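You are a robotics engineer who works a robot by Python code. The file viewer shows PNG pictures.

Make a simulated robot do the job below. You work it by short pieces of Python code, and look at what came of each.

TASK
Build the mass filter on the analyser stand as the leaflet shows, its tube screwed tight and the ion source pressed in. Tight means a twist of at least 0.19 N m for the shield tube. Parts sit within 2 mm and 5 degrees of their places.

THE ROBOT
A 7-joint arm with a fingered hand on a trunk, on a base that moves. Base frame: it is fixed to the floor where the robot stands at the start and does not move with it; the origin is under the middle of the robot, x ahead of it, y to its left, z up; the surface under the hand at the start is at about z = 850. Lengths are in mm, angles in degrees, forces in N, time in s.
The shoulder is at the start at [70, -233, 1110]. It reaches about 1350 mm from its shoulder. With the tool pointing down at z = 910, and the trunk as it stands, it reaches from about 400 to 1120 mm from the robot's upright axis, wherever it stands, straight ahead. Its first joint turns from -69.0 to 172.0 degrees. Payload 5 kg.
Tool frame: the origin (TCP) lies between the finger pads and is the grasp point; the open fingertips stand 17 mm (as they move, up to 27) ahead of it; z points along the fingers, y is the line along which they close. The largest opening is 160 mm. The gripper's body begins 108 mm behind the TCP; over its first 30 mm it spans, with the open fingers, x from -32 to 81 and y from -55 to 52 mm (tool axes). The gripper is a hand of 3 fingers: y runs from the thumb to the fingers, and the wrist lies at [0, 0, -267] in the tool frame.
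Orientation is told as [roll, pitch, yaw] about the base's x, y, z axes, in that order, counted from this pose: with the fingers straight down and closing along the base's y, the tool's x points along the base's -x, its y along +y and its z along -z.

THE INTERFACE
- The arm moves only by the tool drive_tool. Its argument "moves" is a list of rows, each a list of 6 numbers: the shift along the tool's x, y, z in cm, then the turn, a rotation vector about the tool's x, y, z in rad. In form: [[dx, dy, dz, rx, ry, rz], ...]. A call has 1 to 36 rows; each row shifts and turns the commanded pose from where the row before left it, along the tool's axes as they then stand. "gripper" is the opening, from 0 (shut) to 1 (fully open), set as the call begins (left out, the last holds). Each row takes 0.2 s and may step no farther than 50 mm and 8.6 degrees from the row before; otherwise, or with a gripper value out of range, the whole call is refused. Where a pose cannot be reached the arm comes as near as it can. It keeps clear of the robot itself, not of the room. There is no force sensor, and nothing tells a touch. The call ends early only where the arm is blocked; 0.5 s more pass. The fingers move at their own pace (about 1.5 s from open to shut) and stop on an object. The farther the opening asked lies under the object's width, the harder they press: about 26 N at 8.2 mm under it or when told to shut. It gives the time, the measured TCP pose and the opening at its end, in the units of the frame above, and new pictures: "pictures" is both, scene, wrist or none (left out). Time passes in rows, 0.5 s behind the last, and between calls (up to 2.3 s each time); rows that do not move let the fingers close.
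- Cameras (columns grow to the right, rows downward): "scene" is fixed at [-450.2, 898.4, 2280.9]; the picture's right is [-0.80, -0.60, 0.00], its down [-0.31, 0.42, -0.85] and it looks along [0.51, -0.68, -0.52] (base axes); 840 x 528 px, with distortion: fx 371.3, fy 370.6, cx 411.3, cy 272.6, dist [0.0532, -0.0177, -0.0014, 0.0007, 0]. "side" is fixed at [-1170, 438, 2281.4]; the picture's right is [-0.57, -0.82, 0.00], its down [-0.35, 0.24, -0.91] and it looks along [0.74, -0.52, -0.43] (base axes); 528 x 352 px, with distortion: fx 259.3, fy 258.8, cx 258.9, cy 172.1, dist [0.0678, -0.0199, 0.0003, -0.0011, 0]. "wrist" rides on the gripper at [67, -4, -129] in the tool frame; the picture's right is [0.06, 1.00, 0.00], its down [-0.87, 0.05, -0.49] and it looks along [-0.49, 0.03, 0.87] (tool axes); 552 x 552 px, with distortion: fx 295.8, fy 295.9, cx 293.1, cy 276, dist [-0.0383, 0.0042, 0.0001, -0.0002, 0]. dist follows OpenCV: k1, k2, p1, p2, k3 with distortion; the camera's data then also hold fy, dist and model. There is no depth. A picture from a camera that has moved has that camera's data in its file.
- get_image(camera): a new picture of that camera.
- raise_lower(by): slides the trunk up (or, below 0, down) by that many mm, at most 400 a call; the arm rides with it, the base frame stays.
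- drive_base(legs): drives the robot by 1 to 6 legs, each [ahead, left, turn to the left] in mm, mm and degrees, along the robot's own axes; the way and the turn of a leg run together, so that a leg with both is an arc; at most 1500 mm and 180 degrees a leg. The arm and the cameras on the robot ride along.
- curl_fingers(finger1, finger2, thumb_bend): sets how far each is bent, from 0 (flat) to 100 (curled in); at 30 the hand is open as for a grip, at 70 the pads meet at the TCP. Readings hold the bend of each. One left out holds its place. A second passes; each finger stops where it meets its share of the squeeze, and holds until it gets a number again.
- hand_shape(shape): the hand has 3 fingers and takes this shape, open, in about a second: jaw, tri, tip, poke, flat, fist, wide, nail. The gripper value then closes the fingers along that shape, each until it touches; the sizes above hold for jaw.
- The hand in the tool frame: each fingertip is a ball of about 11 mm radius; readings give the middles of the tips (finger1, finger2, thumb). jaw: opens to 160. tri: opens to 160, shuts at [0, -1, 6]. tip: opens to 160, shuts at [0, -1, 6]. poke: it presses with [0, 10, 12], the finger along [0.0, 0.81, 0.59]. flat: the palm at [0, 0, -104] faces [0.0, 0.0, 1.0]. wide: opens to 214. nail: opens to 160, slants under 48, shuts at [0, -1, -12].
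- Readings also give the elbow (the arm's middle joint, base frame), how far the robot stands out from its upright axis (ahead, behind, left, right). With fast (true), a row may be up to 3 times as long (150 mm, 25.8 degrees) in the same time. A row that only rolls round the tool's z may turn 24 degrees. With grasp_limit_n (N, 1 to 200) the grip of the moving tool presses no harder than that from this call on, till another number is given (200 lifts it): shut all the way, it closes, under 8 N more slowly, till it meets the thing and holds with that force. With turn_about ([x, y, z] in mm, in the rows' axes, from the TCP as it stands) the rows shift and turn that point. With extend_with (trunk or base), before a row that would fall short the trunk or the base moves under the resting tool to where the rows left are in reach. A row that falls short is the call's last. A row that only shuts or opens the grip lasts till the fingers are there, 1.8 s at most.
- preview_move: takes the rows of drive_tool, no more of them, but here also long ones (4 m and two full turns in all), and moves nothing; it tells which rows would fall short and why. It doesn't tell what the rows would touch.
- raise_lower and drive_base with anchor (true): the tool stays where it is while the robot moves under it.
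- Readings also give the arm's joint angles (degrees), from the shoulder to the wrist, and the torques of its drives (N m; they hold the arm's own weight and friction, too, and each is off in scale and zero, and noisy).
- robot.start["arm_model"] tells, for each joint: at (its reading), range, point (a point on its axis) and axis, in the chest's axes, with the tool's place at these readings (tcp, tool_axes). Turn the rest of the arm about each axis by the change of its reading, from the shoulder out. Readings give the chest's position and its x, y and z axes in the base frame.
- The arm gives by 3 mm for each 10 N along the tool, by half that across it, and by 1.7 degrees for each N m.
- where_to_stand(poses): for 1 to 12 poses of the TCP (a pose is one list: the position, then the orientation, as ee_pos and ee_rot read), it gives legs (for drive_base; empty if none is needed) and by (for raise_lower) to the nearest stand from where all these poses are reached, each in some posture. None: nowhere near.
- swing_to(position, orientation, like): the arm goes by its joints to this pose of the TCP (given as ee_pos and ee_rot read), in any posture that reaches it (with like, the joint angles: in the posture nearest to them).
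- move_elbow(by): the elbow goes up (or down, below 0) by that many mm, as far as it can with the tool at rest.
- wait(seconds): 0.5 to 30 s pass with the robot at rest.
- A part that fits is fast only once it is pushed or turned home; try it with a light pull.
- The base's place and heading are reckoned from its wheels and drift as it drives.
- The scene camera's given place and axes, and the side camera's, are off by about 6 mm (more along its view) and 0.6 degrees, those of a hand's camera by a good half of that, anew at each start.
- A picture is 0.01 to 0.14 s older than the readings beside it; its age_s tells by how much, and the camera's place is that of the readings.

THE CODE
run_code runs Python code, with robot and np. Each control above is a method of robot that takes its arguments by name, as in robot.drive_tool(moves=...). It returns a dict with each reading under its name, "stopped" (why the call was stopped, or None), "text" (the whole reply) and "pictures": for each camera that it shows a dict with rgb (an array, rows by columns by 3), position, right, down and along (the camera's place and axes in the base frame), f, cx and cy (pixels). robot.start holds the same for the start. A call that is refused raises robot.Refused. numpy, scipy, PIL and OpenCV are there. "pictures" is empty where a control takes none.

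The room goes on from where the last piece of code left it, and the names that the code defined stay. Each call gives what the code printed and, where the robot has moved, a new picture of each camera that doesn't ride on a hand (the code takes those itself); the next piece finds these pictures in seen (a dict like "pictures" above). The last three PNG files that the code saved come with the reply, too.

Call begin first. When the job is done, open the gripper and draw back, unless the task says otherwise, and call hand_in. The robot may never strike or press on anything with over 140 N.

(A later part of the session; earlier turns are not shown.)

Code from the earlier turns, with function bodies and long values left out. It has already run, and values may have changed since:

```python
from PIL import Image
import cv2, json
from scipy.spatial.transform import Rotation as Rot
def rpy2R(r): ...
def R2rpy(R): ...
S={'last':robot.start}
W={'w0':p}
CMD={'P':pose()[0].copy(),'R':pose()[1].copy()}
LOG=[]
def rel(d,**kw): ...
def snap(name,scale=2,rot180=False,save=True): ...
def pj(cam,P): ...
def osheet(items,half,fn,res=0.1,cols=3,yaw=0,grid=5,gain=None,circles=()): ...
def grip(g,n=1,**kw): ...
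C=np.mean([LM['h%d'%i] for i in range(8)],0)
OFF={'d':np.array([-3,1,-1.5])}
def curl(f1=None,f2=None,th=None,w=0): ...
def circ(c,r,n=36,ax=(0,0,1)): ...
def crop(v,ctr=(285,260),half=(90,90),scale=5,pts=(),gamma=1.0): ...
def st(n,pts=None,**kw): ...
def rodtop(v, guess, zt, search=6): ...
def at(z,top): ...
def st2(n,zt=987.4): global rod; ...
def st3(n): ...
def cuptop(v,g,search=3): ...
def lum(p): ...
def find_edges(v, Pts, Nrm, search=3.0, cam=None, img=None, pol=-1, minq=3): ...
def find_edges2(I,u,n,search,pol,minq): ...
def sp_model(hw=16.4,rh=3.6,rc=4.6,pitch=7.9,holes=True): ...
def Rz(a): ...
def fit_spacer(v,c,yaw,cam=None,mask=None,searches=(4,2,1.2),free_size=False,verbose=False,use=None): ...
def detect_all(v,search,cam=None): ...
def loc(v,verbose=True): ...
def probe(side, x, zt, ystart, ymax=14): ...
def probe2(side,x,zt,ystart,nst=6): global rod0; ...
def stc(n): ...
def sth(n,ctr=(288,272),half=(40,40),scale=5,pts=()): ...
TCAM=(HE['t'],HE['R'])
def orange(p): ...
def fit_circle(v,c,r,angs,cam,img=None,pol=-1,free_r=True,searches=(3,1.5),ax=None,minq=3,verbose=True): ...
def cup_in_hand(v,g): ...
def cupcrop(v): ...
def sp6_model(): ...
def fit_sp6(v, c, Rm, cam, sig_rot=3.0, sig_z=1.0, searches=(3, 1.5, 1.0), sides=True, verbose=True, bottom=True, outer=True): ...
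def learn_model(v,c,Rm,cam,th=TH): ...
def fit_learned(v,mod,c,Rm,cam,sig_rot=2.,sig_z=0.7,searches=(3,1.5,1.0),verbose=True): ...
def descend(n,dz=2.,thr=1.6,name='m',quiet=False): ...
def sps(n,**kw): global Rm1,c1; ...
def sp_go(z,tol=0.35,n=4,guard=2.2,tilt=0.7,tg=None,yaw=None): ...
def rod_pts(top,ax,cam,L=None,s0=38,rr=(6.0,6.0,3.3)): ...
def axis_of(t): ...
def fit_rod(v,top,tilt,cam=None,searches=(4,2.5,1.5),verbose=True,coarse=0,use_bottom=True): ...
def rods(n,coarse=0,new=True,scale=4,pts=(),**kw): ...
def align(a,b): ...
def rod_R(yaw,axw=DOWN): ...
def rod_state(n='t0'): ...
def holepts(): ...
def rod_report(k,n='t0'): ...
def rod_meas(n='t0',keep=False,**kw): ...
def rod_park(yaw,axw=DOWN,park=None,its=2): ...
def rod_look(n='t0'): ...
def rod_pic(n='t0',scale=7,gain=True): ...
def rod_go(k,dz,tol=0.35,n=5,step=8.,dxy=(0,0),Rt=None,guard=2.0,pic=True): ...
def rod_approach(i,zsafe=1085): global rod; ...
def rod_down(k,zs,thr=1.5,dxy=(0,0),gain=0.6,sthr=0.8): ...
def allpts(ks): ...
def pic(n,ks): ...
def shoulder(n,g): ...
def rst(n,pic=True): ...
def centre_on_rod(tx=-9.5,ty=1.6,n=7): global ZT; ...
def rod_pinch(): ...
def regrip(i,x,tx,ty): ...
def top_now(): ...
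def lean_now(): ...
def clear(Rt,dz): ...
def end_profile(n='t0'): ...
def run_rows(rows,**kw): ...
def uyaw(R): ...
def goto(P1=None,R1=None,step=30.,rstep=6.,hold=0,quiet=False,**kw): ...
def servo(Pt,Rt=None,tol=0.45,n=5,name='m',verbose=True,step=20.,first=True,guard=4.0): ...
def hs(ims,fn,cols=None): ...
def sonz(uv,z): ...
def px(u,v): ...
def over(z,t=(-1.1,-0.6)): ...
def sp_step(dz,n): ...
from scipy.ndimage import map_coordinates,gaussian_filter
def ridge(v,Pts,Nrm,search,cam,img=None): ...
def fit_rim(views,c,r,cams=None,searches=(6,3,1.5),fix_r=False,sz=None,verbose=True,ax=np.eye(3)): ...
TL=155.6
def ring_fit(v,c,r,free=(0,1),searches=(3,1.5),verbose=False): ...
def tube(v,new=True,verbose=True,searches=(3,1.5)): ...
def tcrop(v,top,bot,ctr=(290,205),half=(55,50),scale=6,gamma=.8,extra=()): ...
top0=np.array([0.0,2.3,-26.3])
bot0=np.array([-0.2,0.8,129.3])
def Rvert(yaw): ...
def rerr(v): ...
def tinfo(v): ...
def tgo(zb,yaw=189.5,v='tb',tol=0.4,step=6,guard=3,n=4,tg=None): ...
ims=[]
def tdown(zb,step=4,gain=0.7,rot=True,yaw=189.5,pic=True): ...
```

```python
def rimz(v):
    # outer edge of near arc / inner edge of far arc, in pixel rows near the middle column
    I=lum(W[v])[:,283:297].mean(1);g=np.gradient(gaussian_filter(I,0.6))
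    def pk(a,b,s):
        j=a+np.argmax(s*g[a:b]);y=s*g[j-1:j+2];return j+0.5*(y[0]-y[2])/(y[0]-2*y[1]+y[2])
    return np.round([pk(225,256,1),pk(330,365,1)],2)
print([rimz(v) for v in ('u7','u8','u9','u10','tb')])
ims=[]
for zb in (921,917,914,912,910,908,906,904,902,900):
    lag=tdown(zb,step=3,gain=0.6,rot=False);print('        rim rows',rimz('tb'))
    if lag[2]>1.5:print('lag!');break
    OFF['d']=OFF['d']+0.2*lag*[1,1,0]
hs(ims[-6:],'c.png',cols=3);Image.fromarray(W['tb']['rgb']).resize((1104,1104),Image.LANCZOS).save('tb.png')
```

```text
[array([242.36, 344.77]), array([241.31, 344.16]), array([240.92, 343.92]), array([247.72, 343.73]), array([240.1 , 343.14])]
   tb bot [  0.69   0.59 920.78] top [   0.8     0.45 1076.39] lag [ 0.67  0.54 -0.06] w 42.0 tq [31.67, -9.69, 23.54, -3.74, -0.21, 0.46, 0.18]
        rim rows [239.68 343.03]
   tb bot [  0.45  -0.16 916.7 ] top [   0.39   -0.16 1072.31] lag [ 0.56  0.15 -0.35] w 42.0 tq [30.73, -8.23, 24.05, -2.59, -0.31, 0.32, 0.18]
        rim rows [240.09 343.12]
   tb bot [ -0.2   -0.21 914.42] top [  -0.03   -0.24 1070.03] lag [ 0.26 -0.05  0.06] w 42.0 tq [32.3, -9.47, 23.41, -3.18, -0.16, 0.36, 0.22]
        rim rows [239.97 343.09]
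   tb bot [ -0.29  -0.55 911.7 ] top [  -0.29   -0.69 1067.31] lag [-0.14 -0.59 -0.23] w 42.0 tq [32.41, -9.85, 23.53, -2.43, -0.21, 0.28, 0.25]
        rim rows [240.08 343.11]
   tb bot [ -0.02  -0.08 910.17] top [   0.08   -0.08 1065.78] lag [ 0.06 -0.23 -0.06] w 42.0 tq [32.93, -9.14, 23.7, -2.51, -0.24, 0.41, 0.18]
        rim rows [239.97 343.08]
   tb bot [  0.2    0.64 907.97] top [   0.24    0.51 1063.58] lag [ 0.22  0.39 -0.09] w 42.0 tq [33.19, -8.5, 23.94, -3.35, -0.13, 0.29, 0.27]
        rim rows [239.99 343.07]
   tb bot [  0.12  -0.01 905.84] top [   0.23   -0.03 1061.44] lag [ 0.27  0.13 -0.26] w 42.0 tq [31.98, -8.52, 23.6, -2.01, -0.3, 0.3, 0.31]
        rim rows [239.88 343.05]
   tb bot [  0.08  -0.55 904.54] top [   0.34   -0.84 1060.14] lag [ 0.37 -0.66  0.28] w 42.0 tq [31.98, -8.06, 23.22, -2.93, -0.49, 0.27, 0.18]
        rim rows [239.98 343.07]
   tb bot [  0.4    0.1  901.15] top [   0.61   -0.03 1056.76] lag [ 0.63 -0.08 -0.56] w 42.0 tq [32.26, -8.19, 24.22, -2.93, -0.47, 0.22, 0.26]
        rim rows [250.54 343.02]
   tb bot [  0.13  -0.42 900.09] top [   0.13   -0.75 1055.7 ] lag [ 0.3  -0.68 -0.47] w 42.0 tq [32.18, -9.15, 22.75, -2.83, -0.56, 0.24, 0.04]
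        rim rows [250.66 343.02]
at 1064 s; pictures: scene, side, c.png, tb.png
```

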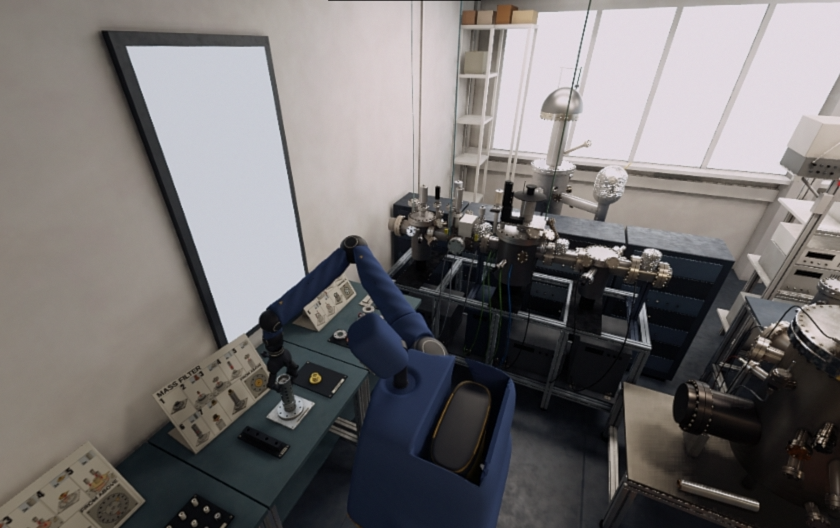

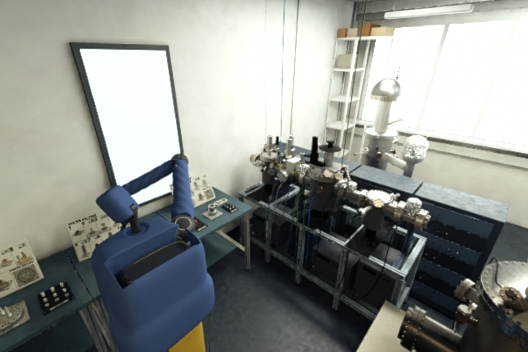

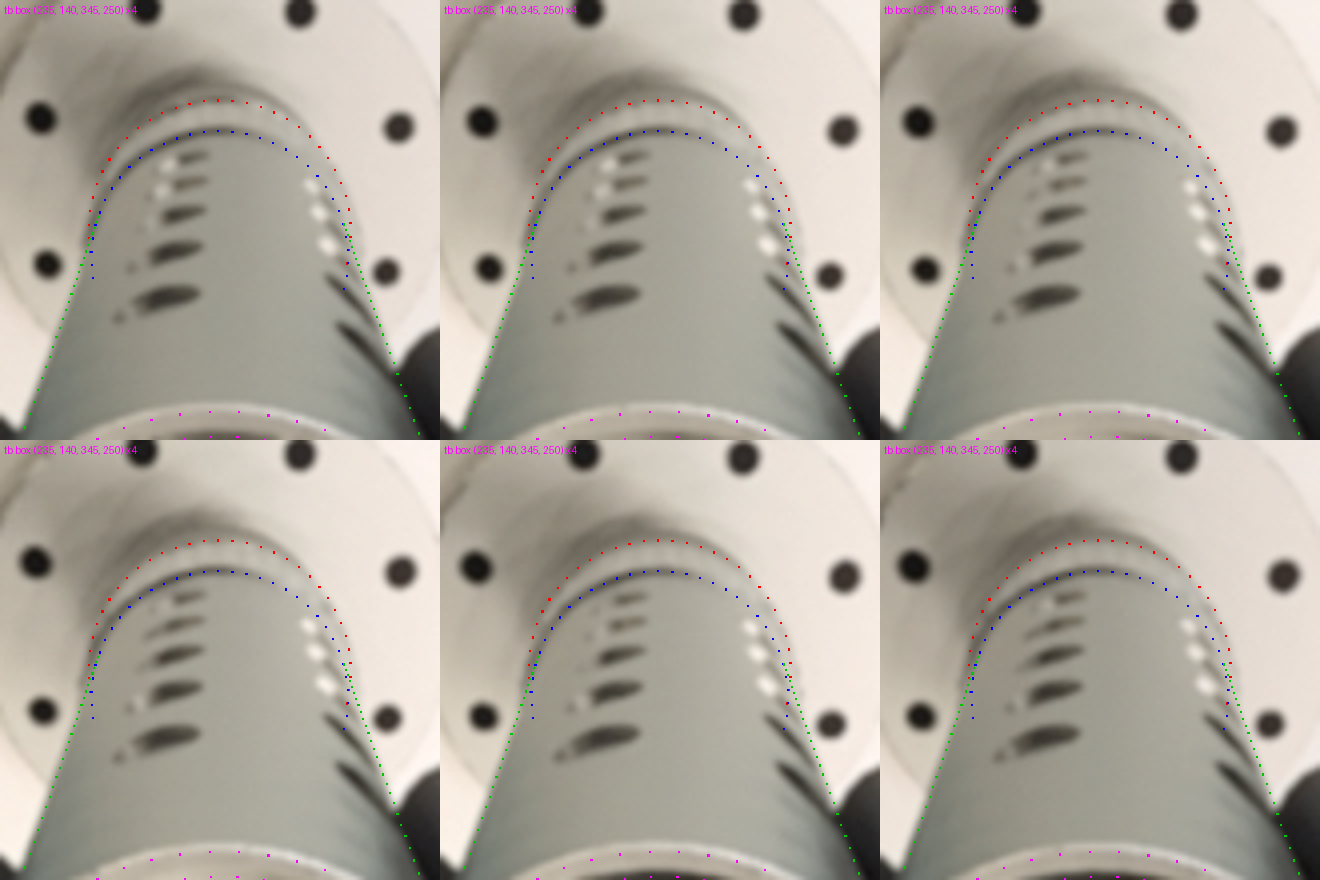

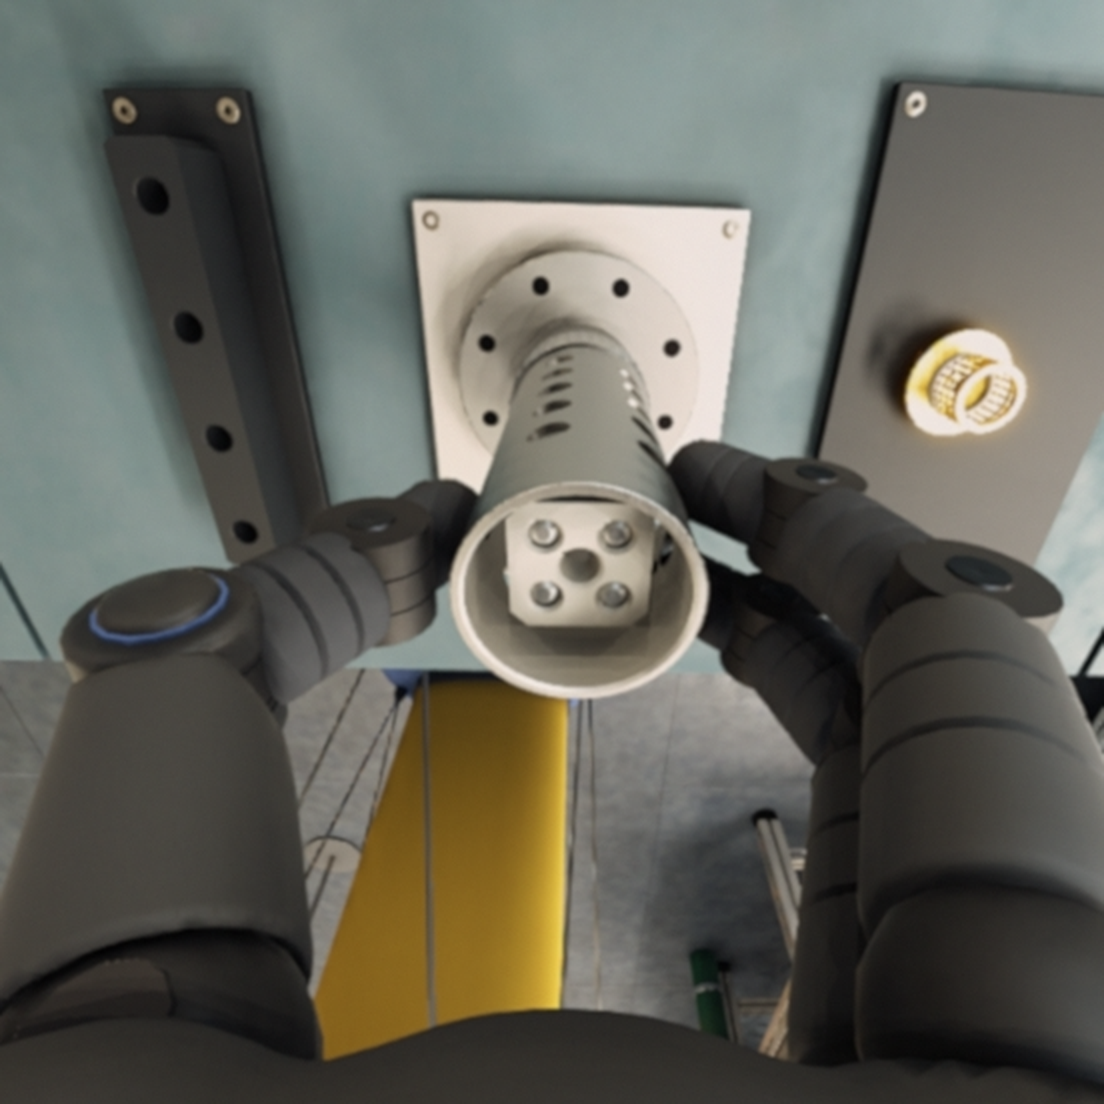

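```python
ims=[]
for i in range(7):
    rel([0,0,-1.2],quiet=True,hold=2);snap('tb',save=False);loc('tb',False);tinfo('tb');lag=W['tb']['tcp'][0]-CMD['P']-OFF['d'];print('        rim rows',rimz('tb'))
    if lag[2]>1.3:print('lag!');break
Image.fromarray(W['tb']['rgb']).resize((1104,1104),Image.LANCZOS).save('tb.png')
print(S['last']['text'])
```

```text
tb bot [ -0.71  -0.26 899.21] top [  -0.55   -0.53 1054.81] lag [-0.47 -0.34 -0.16] w 42.0 tq [31.63, -9.26, 23.76, -3.2, -0.12, 0.19, 0.3]
        rim rows [250.32 343.14]
   tb bot [ -0.7   -0.14 899.08] top [  -0.54   -0.36 1054.68] lag [-0.46 -0.18  0.91] w 42.0 tq [31.4, -10.13, 23.17, -3.66, 0.75, 0.21, 0.2]
        rim rows [250.48 343.54]
   tb bot [ -0.69  -0.11 898.91] top [  -0.67   -0.31 1054.52] lag [-0.57 -0.13  1.95] w 42.0 tq [30.49, -10.59, 22.32, -3.54, 1.25, -0.05, 0.27]
        rim rows [250.83 343.85]
lag!
time: 1066.5
ee_pos: [647.8, 307.2, 1028.6]
ee_rot: [0.4, 0.1, -170.4]
width: 42.0
shape: jaw
bend: [60.0, 60.0, 59.0]
fingertips: [[14.6, 31.0, 6.7], [-14.3, 29.9, 6.5], [0.4, -33.4, 5.0]]
joint angles: [117.0, 33.3, -123.8, 114.7, -65.0, 12.5, -100.2]
joint torques: [30.49, -10.59, 22.32, -3.54, 1.25, -0.05, 0.27]
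elbow: [540.6, -69.1, 1560.1]
joints allow a turn about the tool's z of: [270.0, -70.0]
trunk travel left (down, up): [-750.0, 190.0]
robot x, y, heading: [-72.1, 333.0, 11.7]
stands out: [787.0, 280.0, 280.0, 617.0]
chest position: [-61.4, 328.5, 1358.8]
chest axes: [[0.9787, 0.2054, -0.0043], [-0.2054, 0.9787, 0.0039], [0.005, -0.0029, 1.0]]
at 1067 s; pictures: scene, side, tb.png
```

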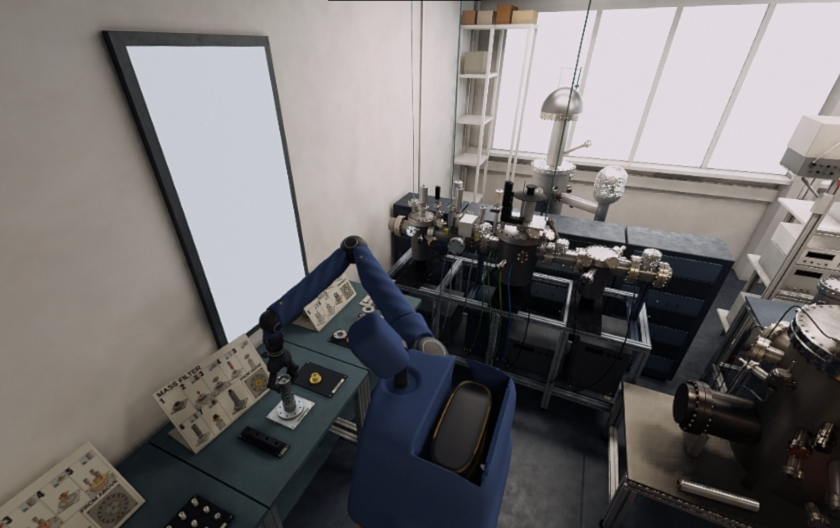

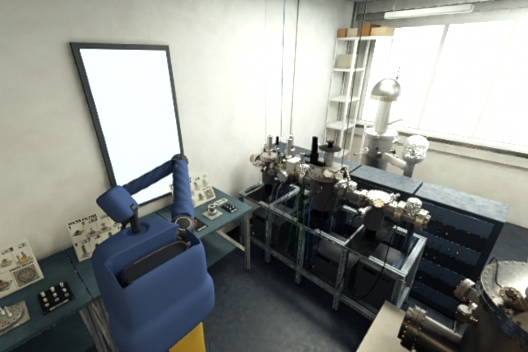

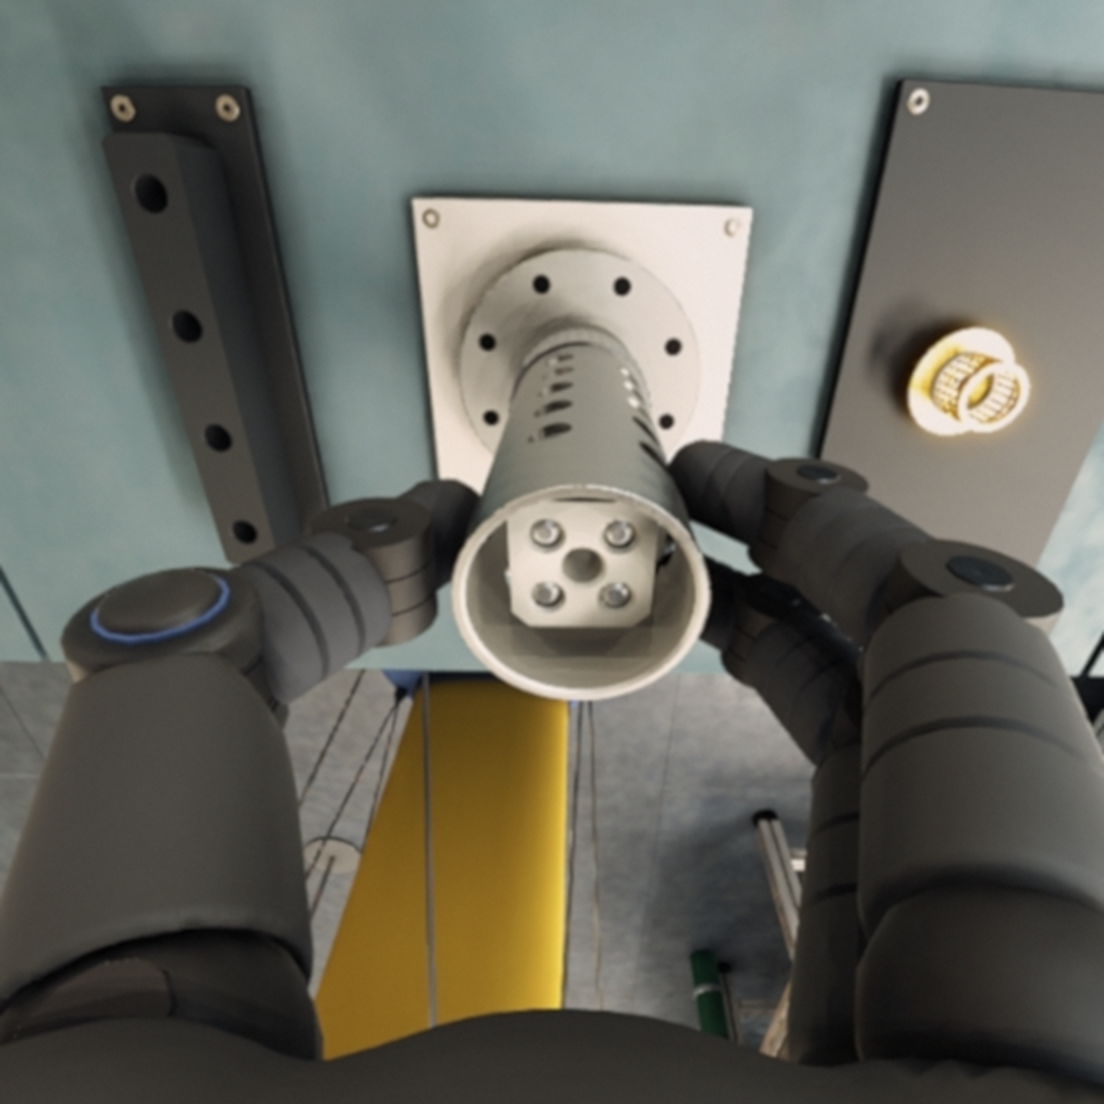

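```python
pv=np.array([0.5,1.8,6.])
def holes_strip(v):
    # unwrapped picture of the tube's near wall in tool axes (angle x length)
    an=np.radians(np.arange(-55,55.1,0.5));L=np.arange(35,130,1.0);A,LL=np.meshgrid(an,L)
    ax=(bot0-top0)/np.linalg.norm(bot0-top0);Q=top0+LL.reshape(-1,1)*ax+26.3*np.c_[np.cos(A.ravel()),np.sin(A.ravel()),0*A.ravel()]
    uv=pj(TCAM,Q).astype(np.float32);return cv2.remap(lum(W[v]).astype(np.float32),uv[:,0].reshape(A.shape),uv[:,1].reshape(A.shape),cv2.INTER_CUBIC)
HIST=[];STR=[]
def turn(d,press=1.0,rstep=5.,v='tb',verbose=True,follow=True):
    P,R=W[v]['tcp'];Rn=Rz(-d)@CMD['R'];Rp=Rz(-d)@R
    Pt=np.r_[C[:2],0]-Rp@pv;Pt[2]=P[2]-press
    Pc=Pt-OFF['d']
    if not follow: Pc[2]=CMD['P'][2]
    goto(Pc,Rn,rstep=rstep,quiet=True,hold=1);snap(v,save=False);P,R=loc(v,False);tq=S['last']['joint torques']
    lag=P-CMD['P']-OFF['d'];ye=uyaw(R)-uyaw(CMD['R']);HIST.append((uyaw(R),P[2],tq[6],ye));STR.append(holes_strip(v))
    if verbose:print('yaw %.1f'%uyaw(R),'yawlag %.2f'%ye,'z %.2f'%P[2],'pv',(P+R@pv)[:2]-C[:2],'lag',lag,'rp',R2rpy(R)[:2],'tq567',tq[4:],'j7',S['last']['joint angles'][6],'w',S['last']['width'],'rim',rimz(v)[1])
    return tq[6]
def strips(fn='st.png',n=18,cols=6):
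    hs([Image.fromarray(np.clip((s-s.mean())*2.5+128,0,255).astype(np.uint8)).convert('RGB') for s in STR[-n:]],fn,cols=cols)
OFF['d']=OFF['d']*[1,1,1];print(OFF['d'])
STR.append(holes_strip('tb'))
for i in range(8):
    t=turn(15)
    if abs(t-0.2)>0.45:break
strips();Image.fromarray(W['tb']['rgb']).resize((1104,1104),Image.LANCZOS).save('tb.png')
```

```text
[1.48 3.67 1.23]
yaw 175.1 yawlag 0.29 z 1028.15 pv [-0.45  0.17] lag [-0.48  0.15  0.94] rp [0.32 0.14] tq567 [1.33, 0.16, 0.28] j7 -85.8 w 42.0 rim 343.53
yaw 160.1 yawlag 0.25 z 1028.32 pv [-0.31  0.12] lag [-0.31  0.11  1.17] rp [0.27 0.14] tq567 [-0.08, -0.26, 0.09] j7 -70.8 w 42.2 rim 343.59
yaw 145.2 yawlag 0.40 z 1028.22 pv [-0.26 -0.  ] lag [-0.25 -0.01  0.9 ] rp [0.28 0.02] tq567 [-1.83, -0.1, 0.19] j7 -56.4 w 42.3 rim 343.76
yaw 129.9 yawlag 0.08 z 1028.28 pv [-0.29  0.12] lag [-0.3   0.12  1.06] rp [0.22 0.15] tq567 [-1.53, -0.26, 0.22] j7 -41.4 w 42.6 rim 343.83
yaw 115.3 yawlag 0.43 z 1028.28 pv [ 0.25 -0.7 ] lag [ 0.25 -0.72  1.  ] rp [ 0.21 -0.12] tq567 [-1.95, -0.21, 0.27] j7 -27.1 w 42.6 rim 343.62
yaw 100.4 yawlag 0.53 z 1027.96 pv [-0.04  0.08] lag [-0.06  0.11  0.68] rp [0.07 0.13] tq567 [-1.99, -0.61, 0.24] j7 -12.2 w 42.6 rim 343.51
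yaw 84.9 yawlag 0.04 z 1028.13 pv [0.07 0.3 ] lag [0.11 0.29 1.17] rp [0.48 0.14] tq567 [-2.27, 0.58, 0.03] j7 2.5 w 42.6 rim 343.52
yaw 69.8 yawlag -0.07 z 1028.24 pv [-0.15 -0.02] lag [-0.19 -0.04  1.12] rp [ 0.17 -0.12] tq567 [-2.27, 0.91, 0.16] j7 17.5 w 42.6 rim 342.97
at 1074 s; pictures: scene, side, st.png, tb.png
```

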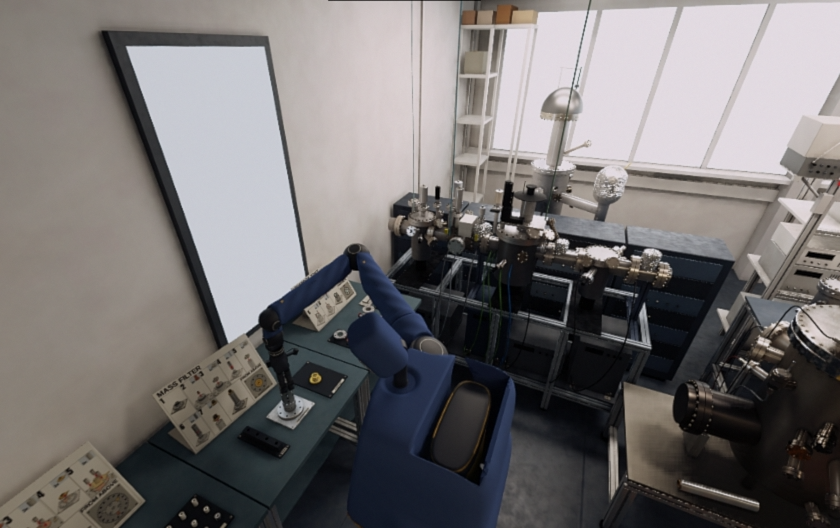

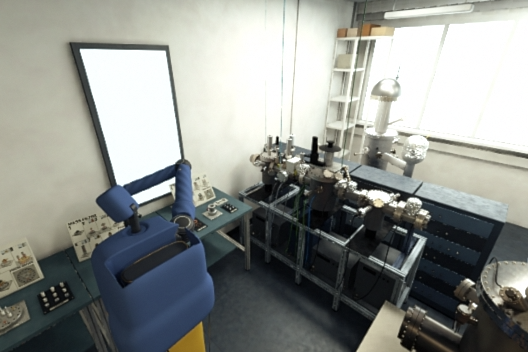

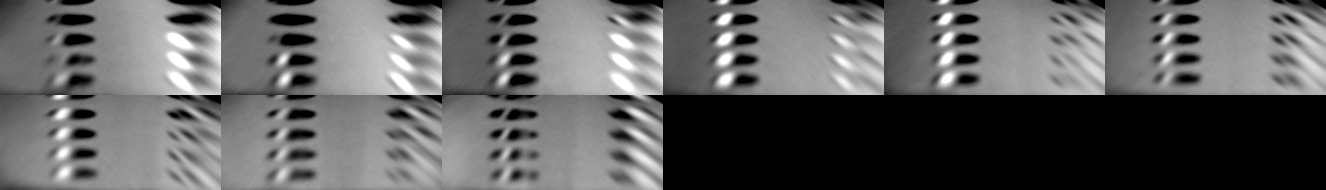

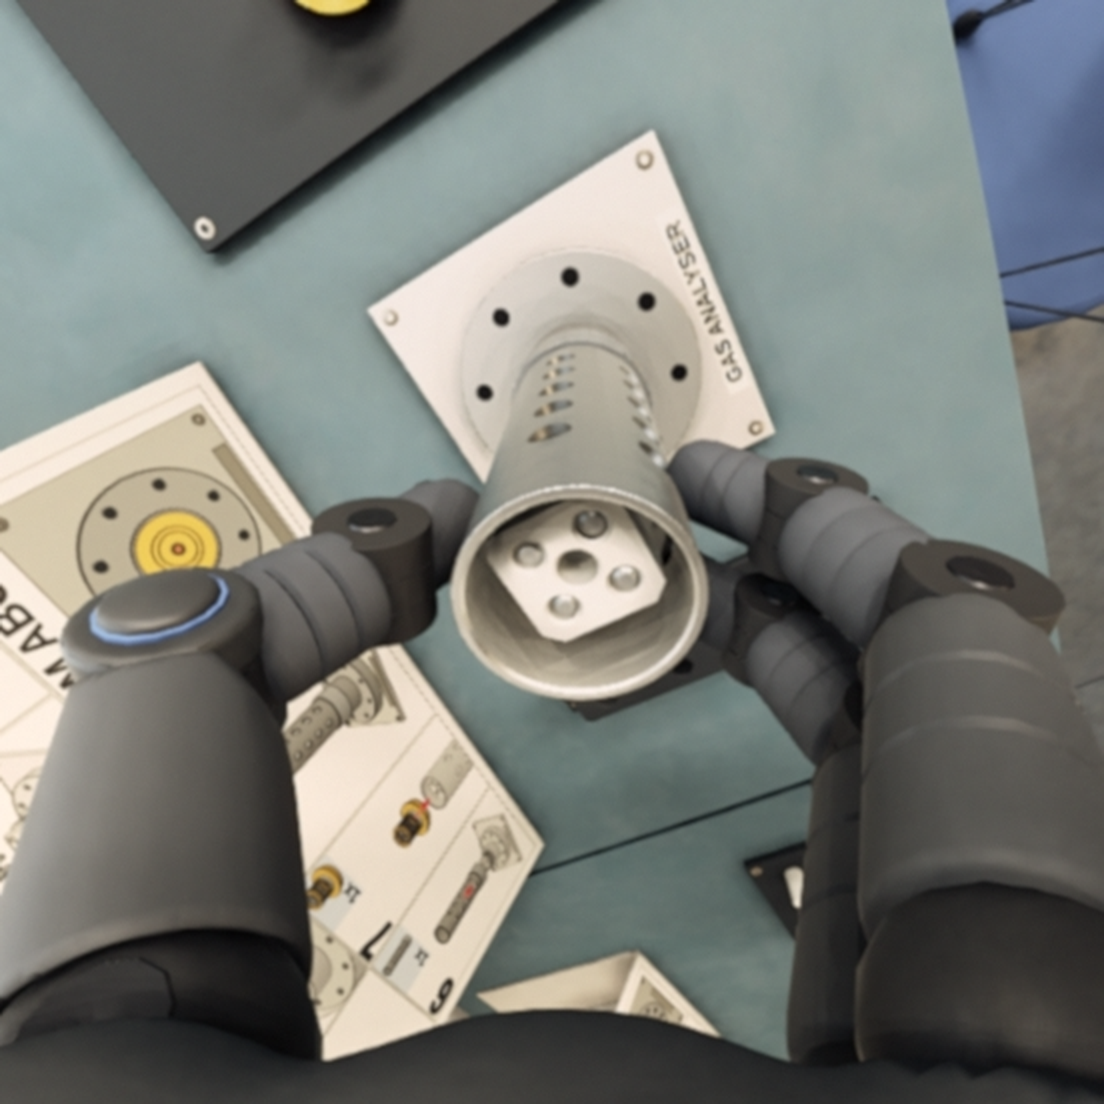

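```python
AM=robot.start['arm_model'];print(AM)
```

```text
{'at': [139.43, -8.96, -102.81, 75.82, -83.66, 52.1, 81.97], 'range': [[-66.0, 170.0], [-23.0, 147.0], [-147.0, 147.0], [2.0, 144.0], [-84.0, 84.0], [-115.0, 115.0], [-172.0, 172.0]], 'point': [[65.7, -144.9, 0.8], [65.7, -232.9, 0.9], [173.4, -206.6, 127.7], [427.5, -109.0, 413.8], [545.7, 300.1, 415.2], [619.8, 289.7, 357.9], [620.1, 289.6, 302.9]], 'axis': [[0.0, -1.0, 0.0003], [0.7621, -0.0002, -0.6475], [0.6396, 0.1559, 0.7528], [-0.7655, 0.2191, 0.605], [0.6028, -0.0848, 0.7934], [0.1393, 0.9903, 0.0], [0.0069, -0.001, -1.0]], 'slides': [False, False, False, False, False, False, False], 'tcp': [621.6, 289.4, 91.2], 'tool_axes': [[-1.0, -0.0004, -0.0069], [-0.0004, 1.0, -0.001], [0.0069, -0.001, -1.0]]}
at 1074 s; pictures: none, as the robot has not moved
```

```python
def fk(r):
    q=np.array(r['joint angles'])-AM['at'];pts=np.array(AM['point'],float);ax=np.array(AM['axis'],float);tcp=np.array(AM['tcp'],float)
    for i in range(7):
        Ri=Rot.from_rotvec(np.radians(q[i])*ax[i]/np.linalg.norm(ax[i])).as_matrix()
        pts[i+1:]=(pts[i+1:]-pts[i])@Ri.T+pts[i];ax[i+1:]=ax[i+1:]@Ri.T;tcp=Ri@(tcp-pts[i])+pts[i]
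    A=np.array(r['chest axes']).T;o=np.array(r['chest position'])
    return pts@A.T+o,ax@A.T,A@tcp+o
def Jv(r):
    p,a,t=fk(r);return np.cross(a,t-p)/1000.
def wristF(r,t0=(-0.25,0.3),fz=0.):
    J=Jv(r)[4:6];tau=np.array(r['joint torques'][4:6])-t0-J[:,2]*fz;return np.linalg.solve(J[:,:2],tau)
print(fk(S['last'])[2],S['last']['ee_pos']);print(Jv(S['last']))
for P,R,r in LOG[-20:]:print(r['ee_rot'][2],r['joint torques'],wristF(r,fz=-3))
```

```text
[ 648.43  308.87 1032.42] [651.5, 307.2, 1028.0]
[[ 0.32  0.07  0.62]
 [ 0.16 -0.45  0.02]
 [ 0.09  0.45  0.42]
 [-0.53  0.02 -0.09]
 [ 0.02  0.36  0.  ]
 [-0.27  0.01 -0.  ]
 [ 0.   -0.    0.  ]]
-170.3 [30.73, -8.23, 24.05, -2.59, -0.31, 0.32, 0.18] [-0.06 -0.19]
-170.3 [32.3, -9.47, 23.41, -3.18, -0.16, 0.36, 0.22] [-0.2   0.23]
-170.3 [32.41, -9.85, 23.53, -2.43, -0.21, 0.28, 0.25] [0.09 0.08]
-170.3 [32.93, -9.14, 23.7, -2.51, -0.24, 0.41, 0.18] [-0.4   0.01]
-170.3 [33.19, -8.5, 23.94, -3.35, -0.13, 0.29, 0.27] [0.06 0.31]
-170.3 [31.98, -8.52, 23.6, -2.01, -0.3, 0.3, 0.31] [ 0.01 -0.17]
-170.3 [31.98, -8.06, 23.22, -2.93, -0.49, 0.27, 0.18] [ 0.12 -0.7 ]
-170.3 [32.26, -8.19, 24.22, -2.93, -0.47, 0.22, 0.26] [ 0.31 -0.65]
-170.3 [32.18, -9.15, 22.75, -2.83, -0.56, 0.24, 0.04] [ 0.23 -0.9 ]
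-170.3 [31.63, -9.26, 23.76, -3.2, -0.12, 0.19, 0.3] [0.43 0.34]
-170.3 [31.4, -10.13, 23.17, -3.66, 0.75, 0.21, 0.2] [0.38 2.8 ]
-170.4 [30.49, -10.59, 22.32, -3.54, 1.25, -0.05, 0.27] [1.38 4.2 ]
174.9 [30.75, -9.98, 24.8, -2.63, 1.33, 0.16, 0.28] [0.61 4.43]
159.6 [32.0, -8.43, 22.94, -3.69, -0.08, -0.26, 0.09] [2.12 0.42]
144.8 [32.11, -6.62, 21.75, -3.32, -1.83, -0.1, 0.19] [ 1.37 -4.5 ]
129.6 [31.9, -6.64, 20.21, -3.6, -1.53, -0.26, 0.22] [ 1.99 -3.68]
114.9 [31.27, -7.27, 21.51, -3.01, -1.95, -0.21, 0.27] [ 1.72 -4.85]
99.9 [31.98, -4.86, 22.15, -4.12, -1.99, -0.61, 0.24] [ 3.21 -5.03]
84.7 [33.02, -6.05, 22.16, -1.32, -2.27, 0.58, 0.03] [-1.34 -5.61]
69.8 [31.77, -5.4, 22.13, -1.18, -2.27, 0.91, 0.16] [-2.55 -5.53]
at 1074 s; pictures: none, as the robot has not moved
```

```python
def adapt(k=0.1):
    F=wristF(S['last'],fz=-3);OFF['d']=OFF['d']+np.r_[np.clip(k*F,-.7,.7),0];return F
for i in range(9):
    F=adapt();t=turn(15,press=1.2);print('      F',wristF(S['last'],fz=-3),'OFF',OFF['d'])
    if abs(t-0.2)>0.45:break
strips();Image.fromarray(W['tb']['rgb']).resize((1104,1104),Image.LANCZOS).save('tb.png')
```

```text
yaw 55.2 yawlag 0.35 z 1028.01 pv [-0.26  0.24] lag [-0.23  0.26  0.97] rp [0.28 0.12] tq567 [-2.09, 0.87, -0.07] j7 32.7 w 42.6 rim 342.99
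      F [-2.37 -5.07] OFF [1.22 3.12 1.23]
yaw 40.0 yawlag 0.19 z 1027.95 pv [ 0.25 -0.06] lag [ 0.22 -0.08  1.14] rp [ 0.18 -0.17] tq567 [-1.05, 0.17, 0.12] j7 47.6 w 42.6 rim 343.12
      F [ 0.39 -2.24] OFF [0.99 2.61 1.23]
yaw 25.0 yawlag 0.21 z 1027.86 pv [-0.06  0.06] lag [-0.03  0.06  1.11] rp [0.33 0.08] tq567 [-1.84, 0.72, 0.18] j7 62.3 w 42.6 rim 343.63
      F [-1.8  -4.35] OFF [1.02 2.39 1.23]
yaw 10.1 yawlag 0.23 z 1027.92 pv [0.2  0.18] lag [0.2  0.18 1.26] rp [0.28 0.07] tq567 [-0.28, 0.84, 0.2] j7 77.2 w 42.6 rim 343.41
      F [-2.02  0.04] OFF [0.84 1.95 1.23]
yaw -4.9 yawlag 0.23 z 1027.86 pv [0.31 0.12] lag [0.31 0.13 1.14] rp [0.16 0.02] tq567 [-0.11, 1.12, 0.2] j7 92.8 w 42.7 rim 343.76
      F [-3.04  0.53] OFF [0.64 1.95 1.23]
yaw -19.6 yawlag 0.58 z 1027.71 pv [0.1  0.05] lag [0.11 0.04 1.04] rp [0.26 0.04] tq567 [0.08, 1.24, 0.19] j7 107.5 w 42.7 rim 343.72
      F [-3.47  1.1 ] OFF [0.34 2.01 1.23]
yaw -35.1 yawlag 0.09 z 1027.46 pv [0.27 0.15] lag [0.26 0.17 0.95] rp [ 0.09 -0.04] tq567 [1.1, 0.62, 0.12] j7 122.8 w 42.7 rim 343.5
      F [-1.    3.83] OFF [-0.01  2.12  1.23]
yaw -50.2 yawlag -0.07 z 1027.48 pv [0.4  0.16] lag [0.39 0.17 1.22] rp [ 0.08 -0.09] tq567 [0.31, 0.75, 0.16] j7 138.2 w 42.7 rim 343.75
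      F [-1.61  1.63] OFF [-0.11  2.5   1.23]
yaw -64.7 yawlag 0.45 z 1027.22 pv [0.59 0.37] lag [0.57 0.37 0.95] rp [ 0.32 -0.39] tq567 [1.79, 0.09, 0.06] j7 153.2 w 42.7 rim 345.47
      F [1.03 5.67] OFF [-0.27  2.66  1.23]
at 1082 s; pictures: scene, side, st.png, tb.png
```

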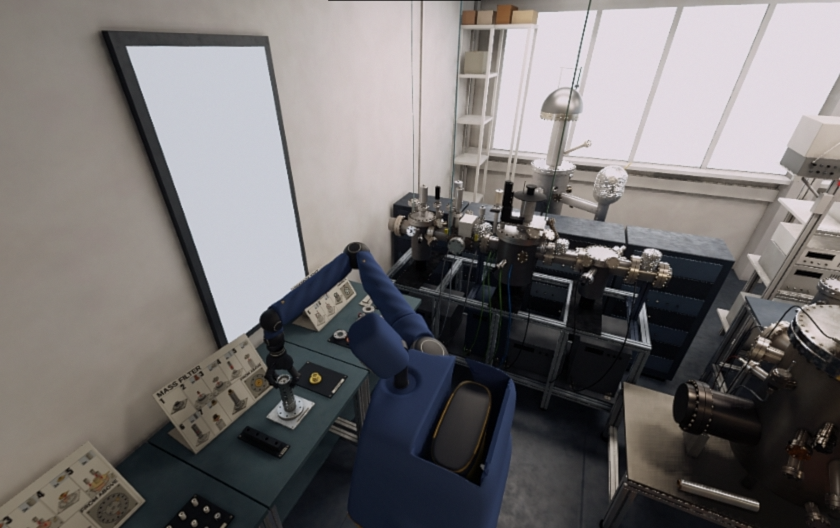

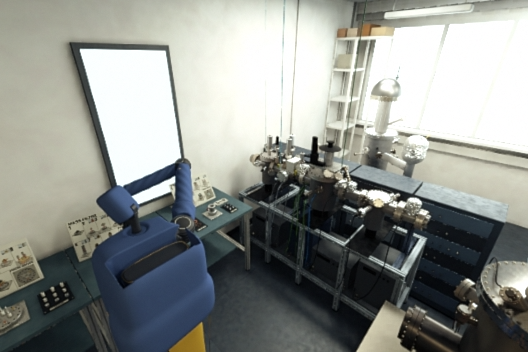

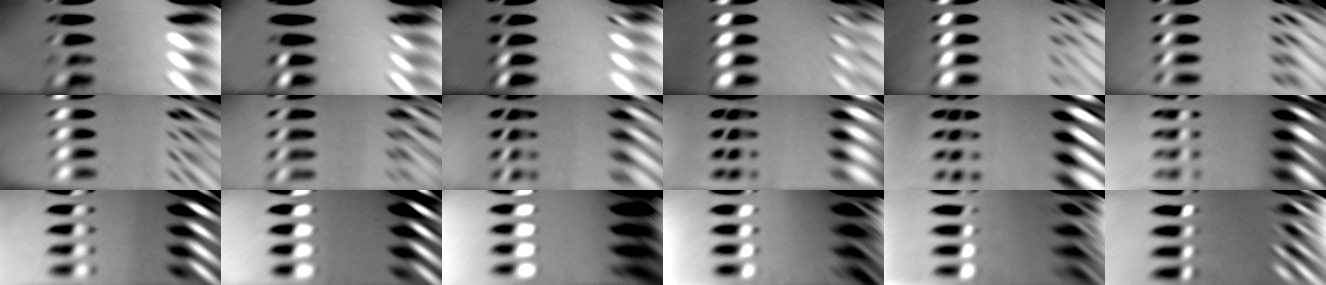

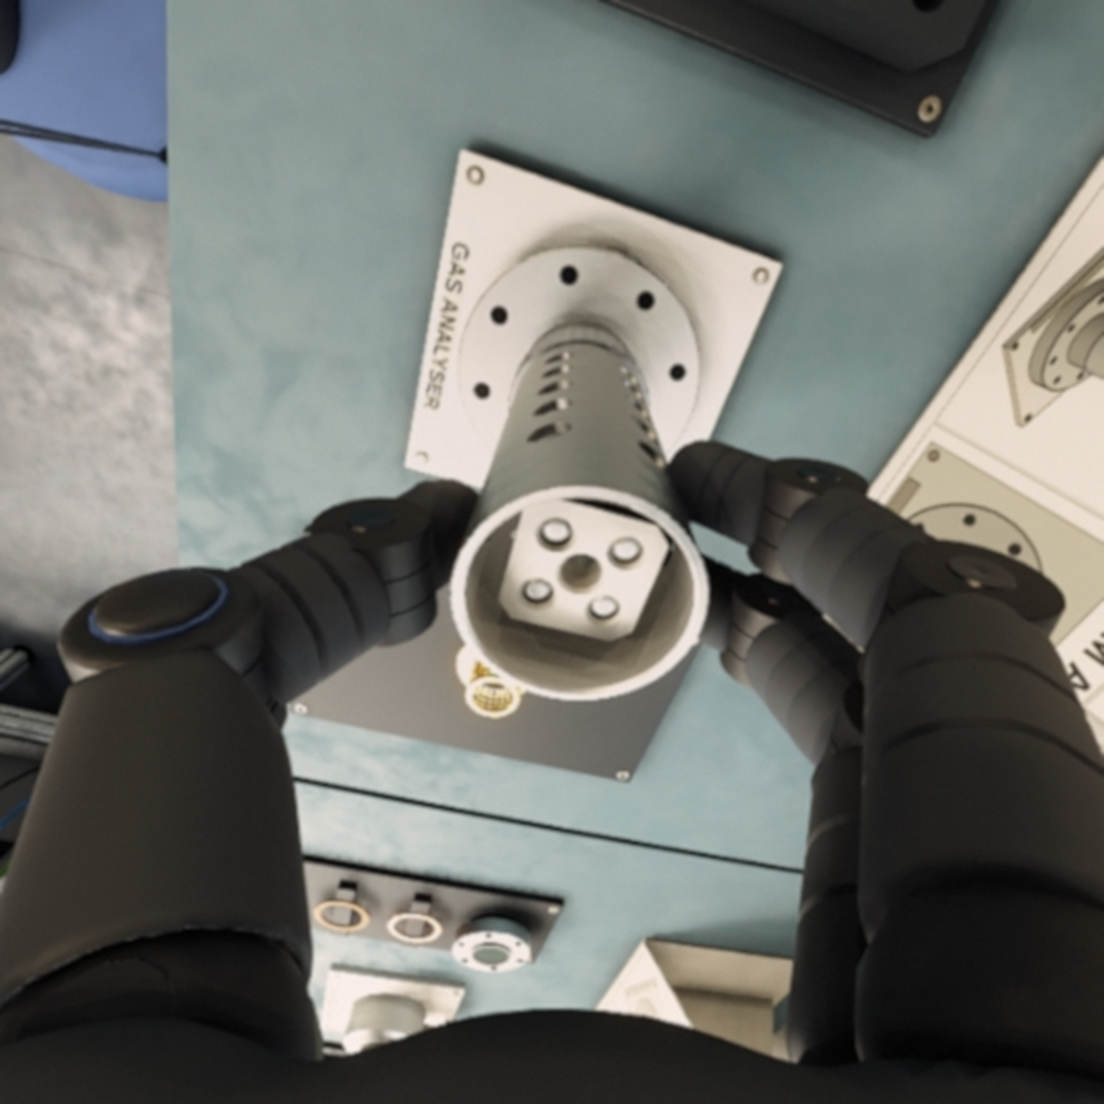

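```python
adapt()
def zprobe(dz):
    rel([0,0,dz],quiet=True,hold=2);snap('tb',save=False);P,R=loc('tb',False);print('dz',dz,'z %.2f'%P[2],'lag',P-CMD['P']-OFF['d'],'tq',S['last']['joint torques'],'rim',rimz('tb'))
for dz in (1.2,1.2,1.2,-1.2,-1.2):zprobe(dz)
```

```text
dz 1.2 z 1027.45 lag [ 0.12 -0.48 -0.03] tq [31.61, -10.0, 25.75, -2.36, 1.58, 0.28, 0.25] rim [252.11 345.12]
dz 1.2 z 1027.65 lag [ 0.08 -0.5  -1.03] tq [32.09, -9.56, 27.04, -1.36, 1.43, 0.35, 0.32] rim [251.96 344.98]
dz 1.2 z 1027.82 lag [ 0.05 -0.48 -2.06] tq [33.99, -9.33, 28.45, -2.26, 1.13, 0.54, 0.35] rim [251.73 344.93]
dz -1.2 z 1027.69 lag [ 0.07 -0.52 -0.99] tq [33.09, -10.1, 26.37, -2.76, 1.12, 0.52, 0.29] rim [251.89 344.96]
dz -1.2 z 1027.54 lag [-0.02 -0.56  0.07] tq [32.34, -10.59, 25.41, -2.0, 1.22, 0.3, 0.21] rim [252.02 345.01]
at 1086 s; pictures: scene, side
```

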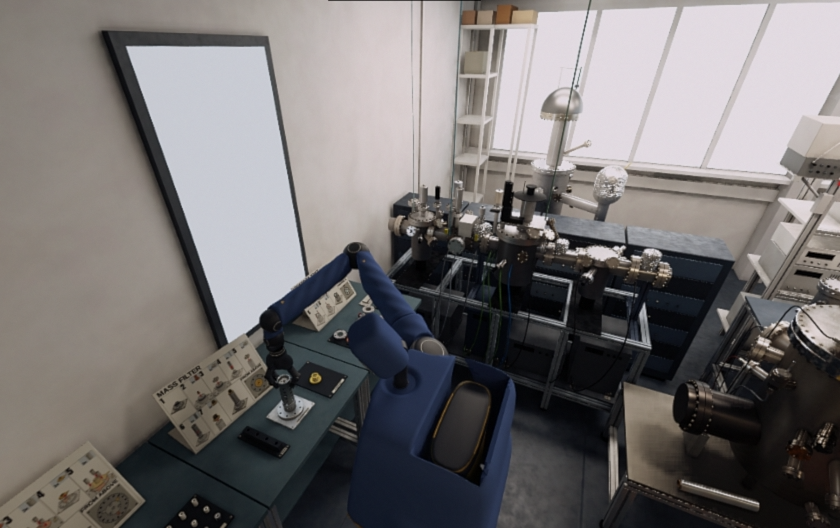

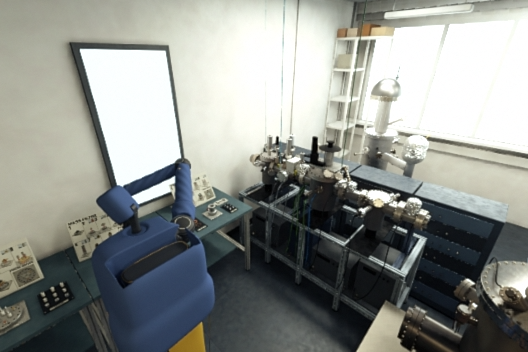

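```python
def hand_at(yaw,z,**kw):
    Rt=rpy2R([0,0,yaw]);return goto(np.r_[C[:2],z]-Rt@(pv*[1,1,0])-OFF['d'],rpy2R([0,0,yaw+0.2]),quiet=True,**kw)
def back(z=1027.,yaw=200,tag='k'):
    grip(74/160,n=6);vs=[]
    for i,(y,o) in enumerate(((-60,(0.2,2.6)),(20,(0.6,2.3)),(110,(1.5,2.3)),(yaw,(1.4,3.5)))):
        if y<uyaw(CMD['R'])-10:continue
        OFF['d']=np.r_[o,0.6];hand_at(y,z,rstep=8,hold=1);v='%s%d'%(tag,i);snap(v,save=False);loc(v);vs.append(v)
    return vs
vs=back()
xk=fit_rim(vs,np.r_[C[:2],1053],24.73,searches=(4,2,1.5))
osheet([(v,xk[:3]) for v in vs],30,'o.png',res=0.16,grid=0,circles=[23.3,26.3],cols=4)
```

```text
loc k0 TCP [ 649.01  306.55 1028.53] [  0.14   0.04 -59.91] vs cmd [0.39 3.34 2.13] hhhhhttr px 0.08
 loc k1 TCP [ 650.87  306.15 1028.62] [-0.05  0.1  19.97] vs cmd [0.26 2.83 2.22] hhhhhtrr px 0.05
 loc k2 TCP [ 652.14  308.26 1027.92] [ -0.07  -0.04 109.87] vs cmd [1.99 2.33 1.52] hhhhhtrr px 0.07
 loc k3 TCP [ 648.66  309.34 1028.28] [   0.06   -0.13 -160.26] vs cmd [1.01 4.17 1.88] hhhhht px 0.06
['k0', 'k1', 'k2', 'k3'] rim [ 650.07  306.37 1054.58   24.9 ] n 193 px 0.44
at 1097 s; pictures: scene, side, o.png
```

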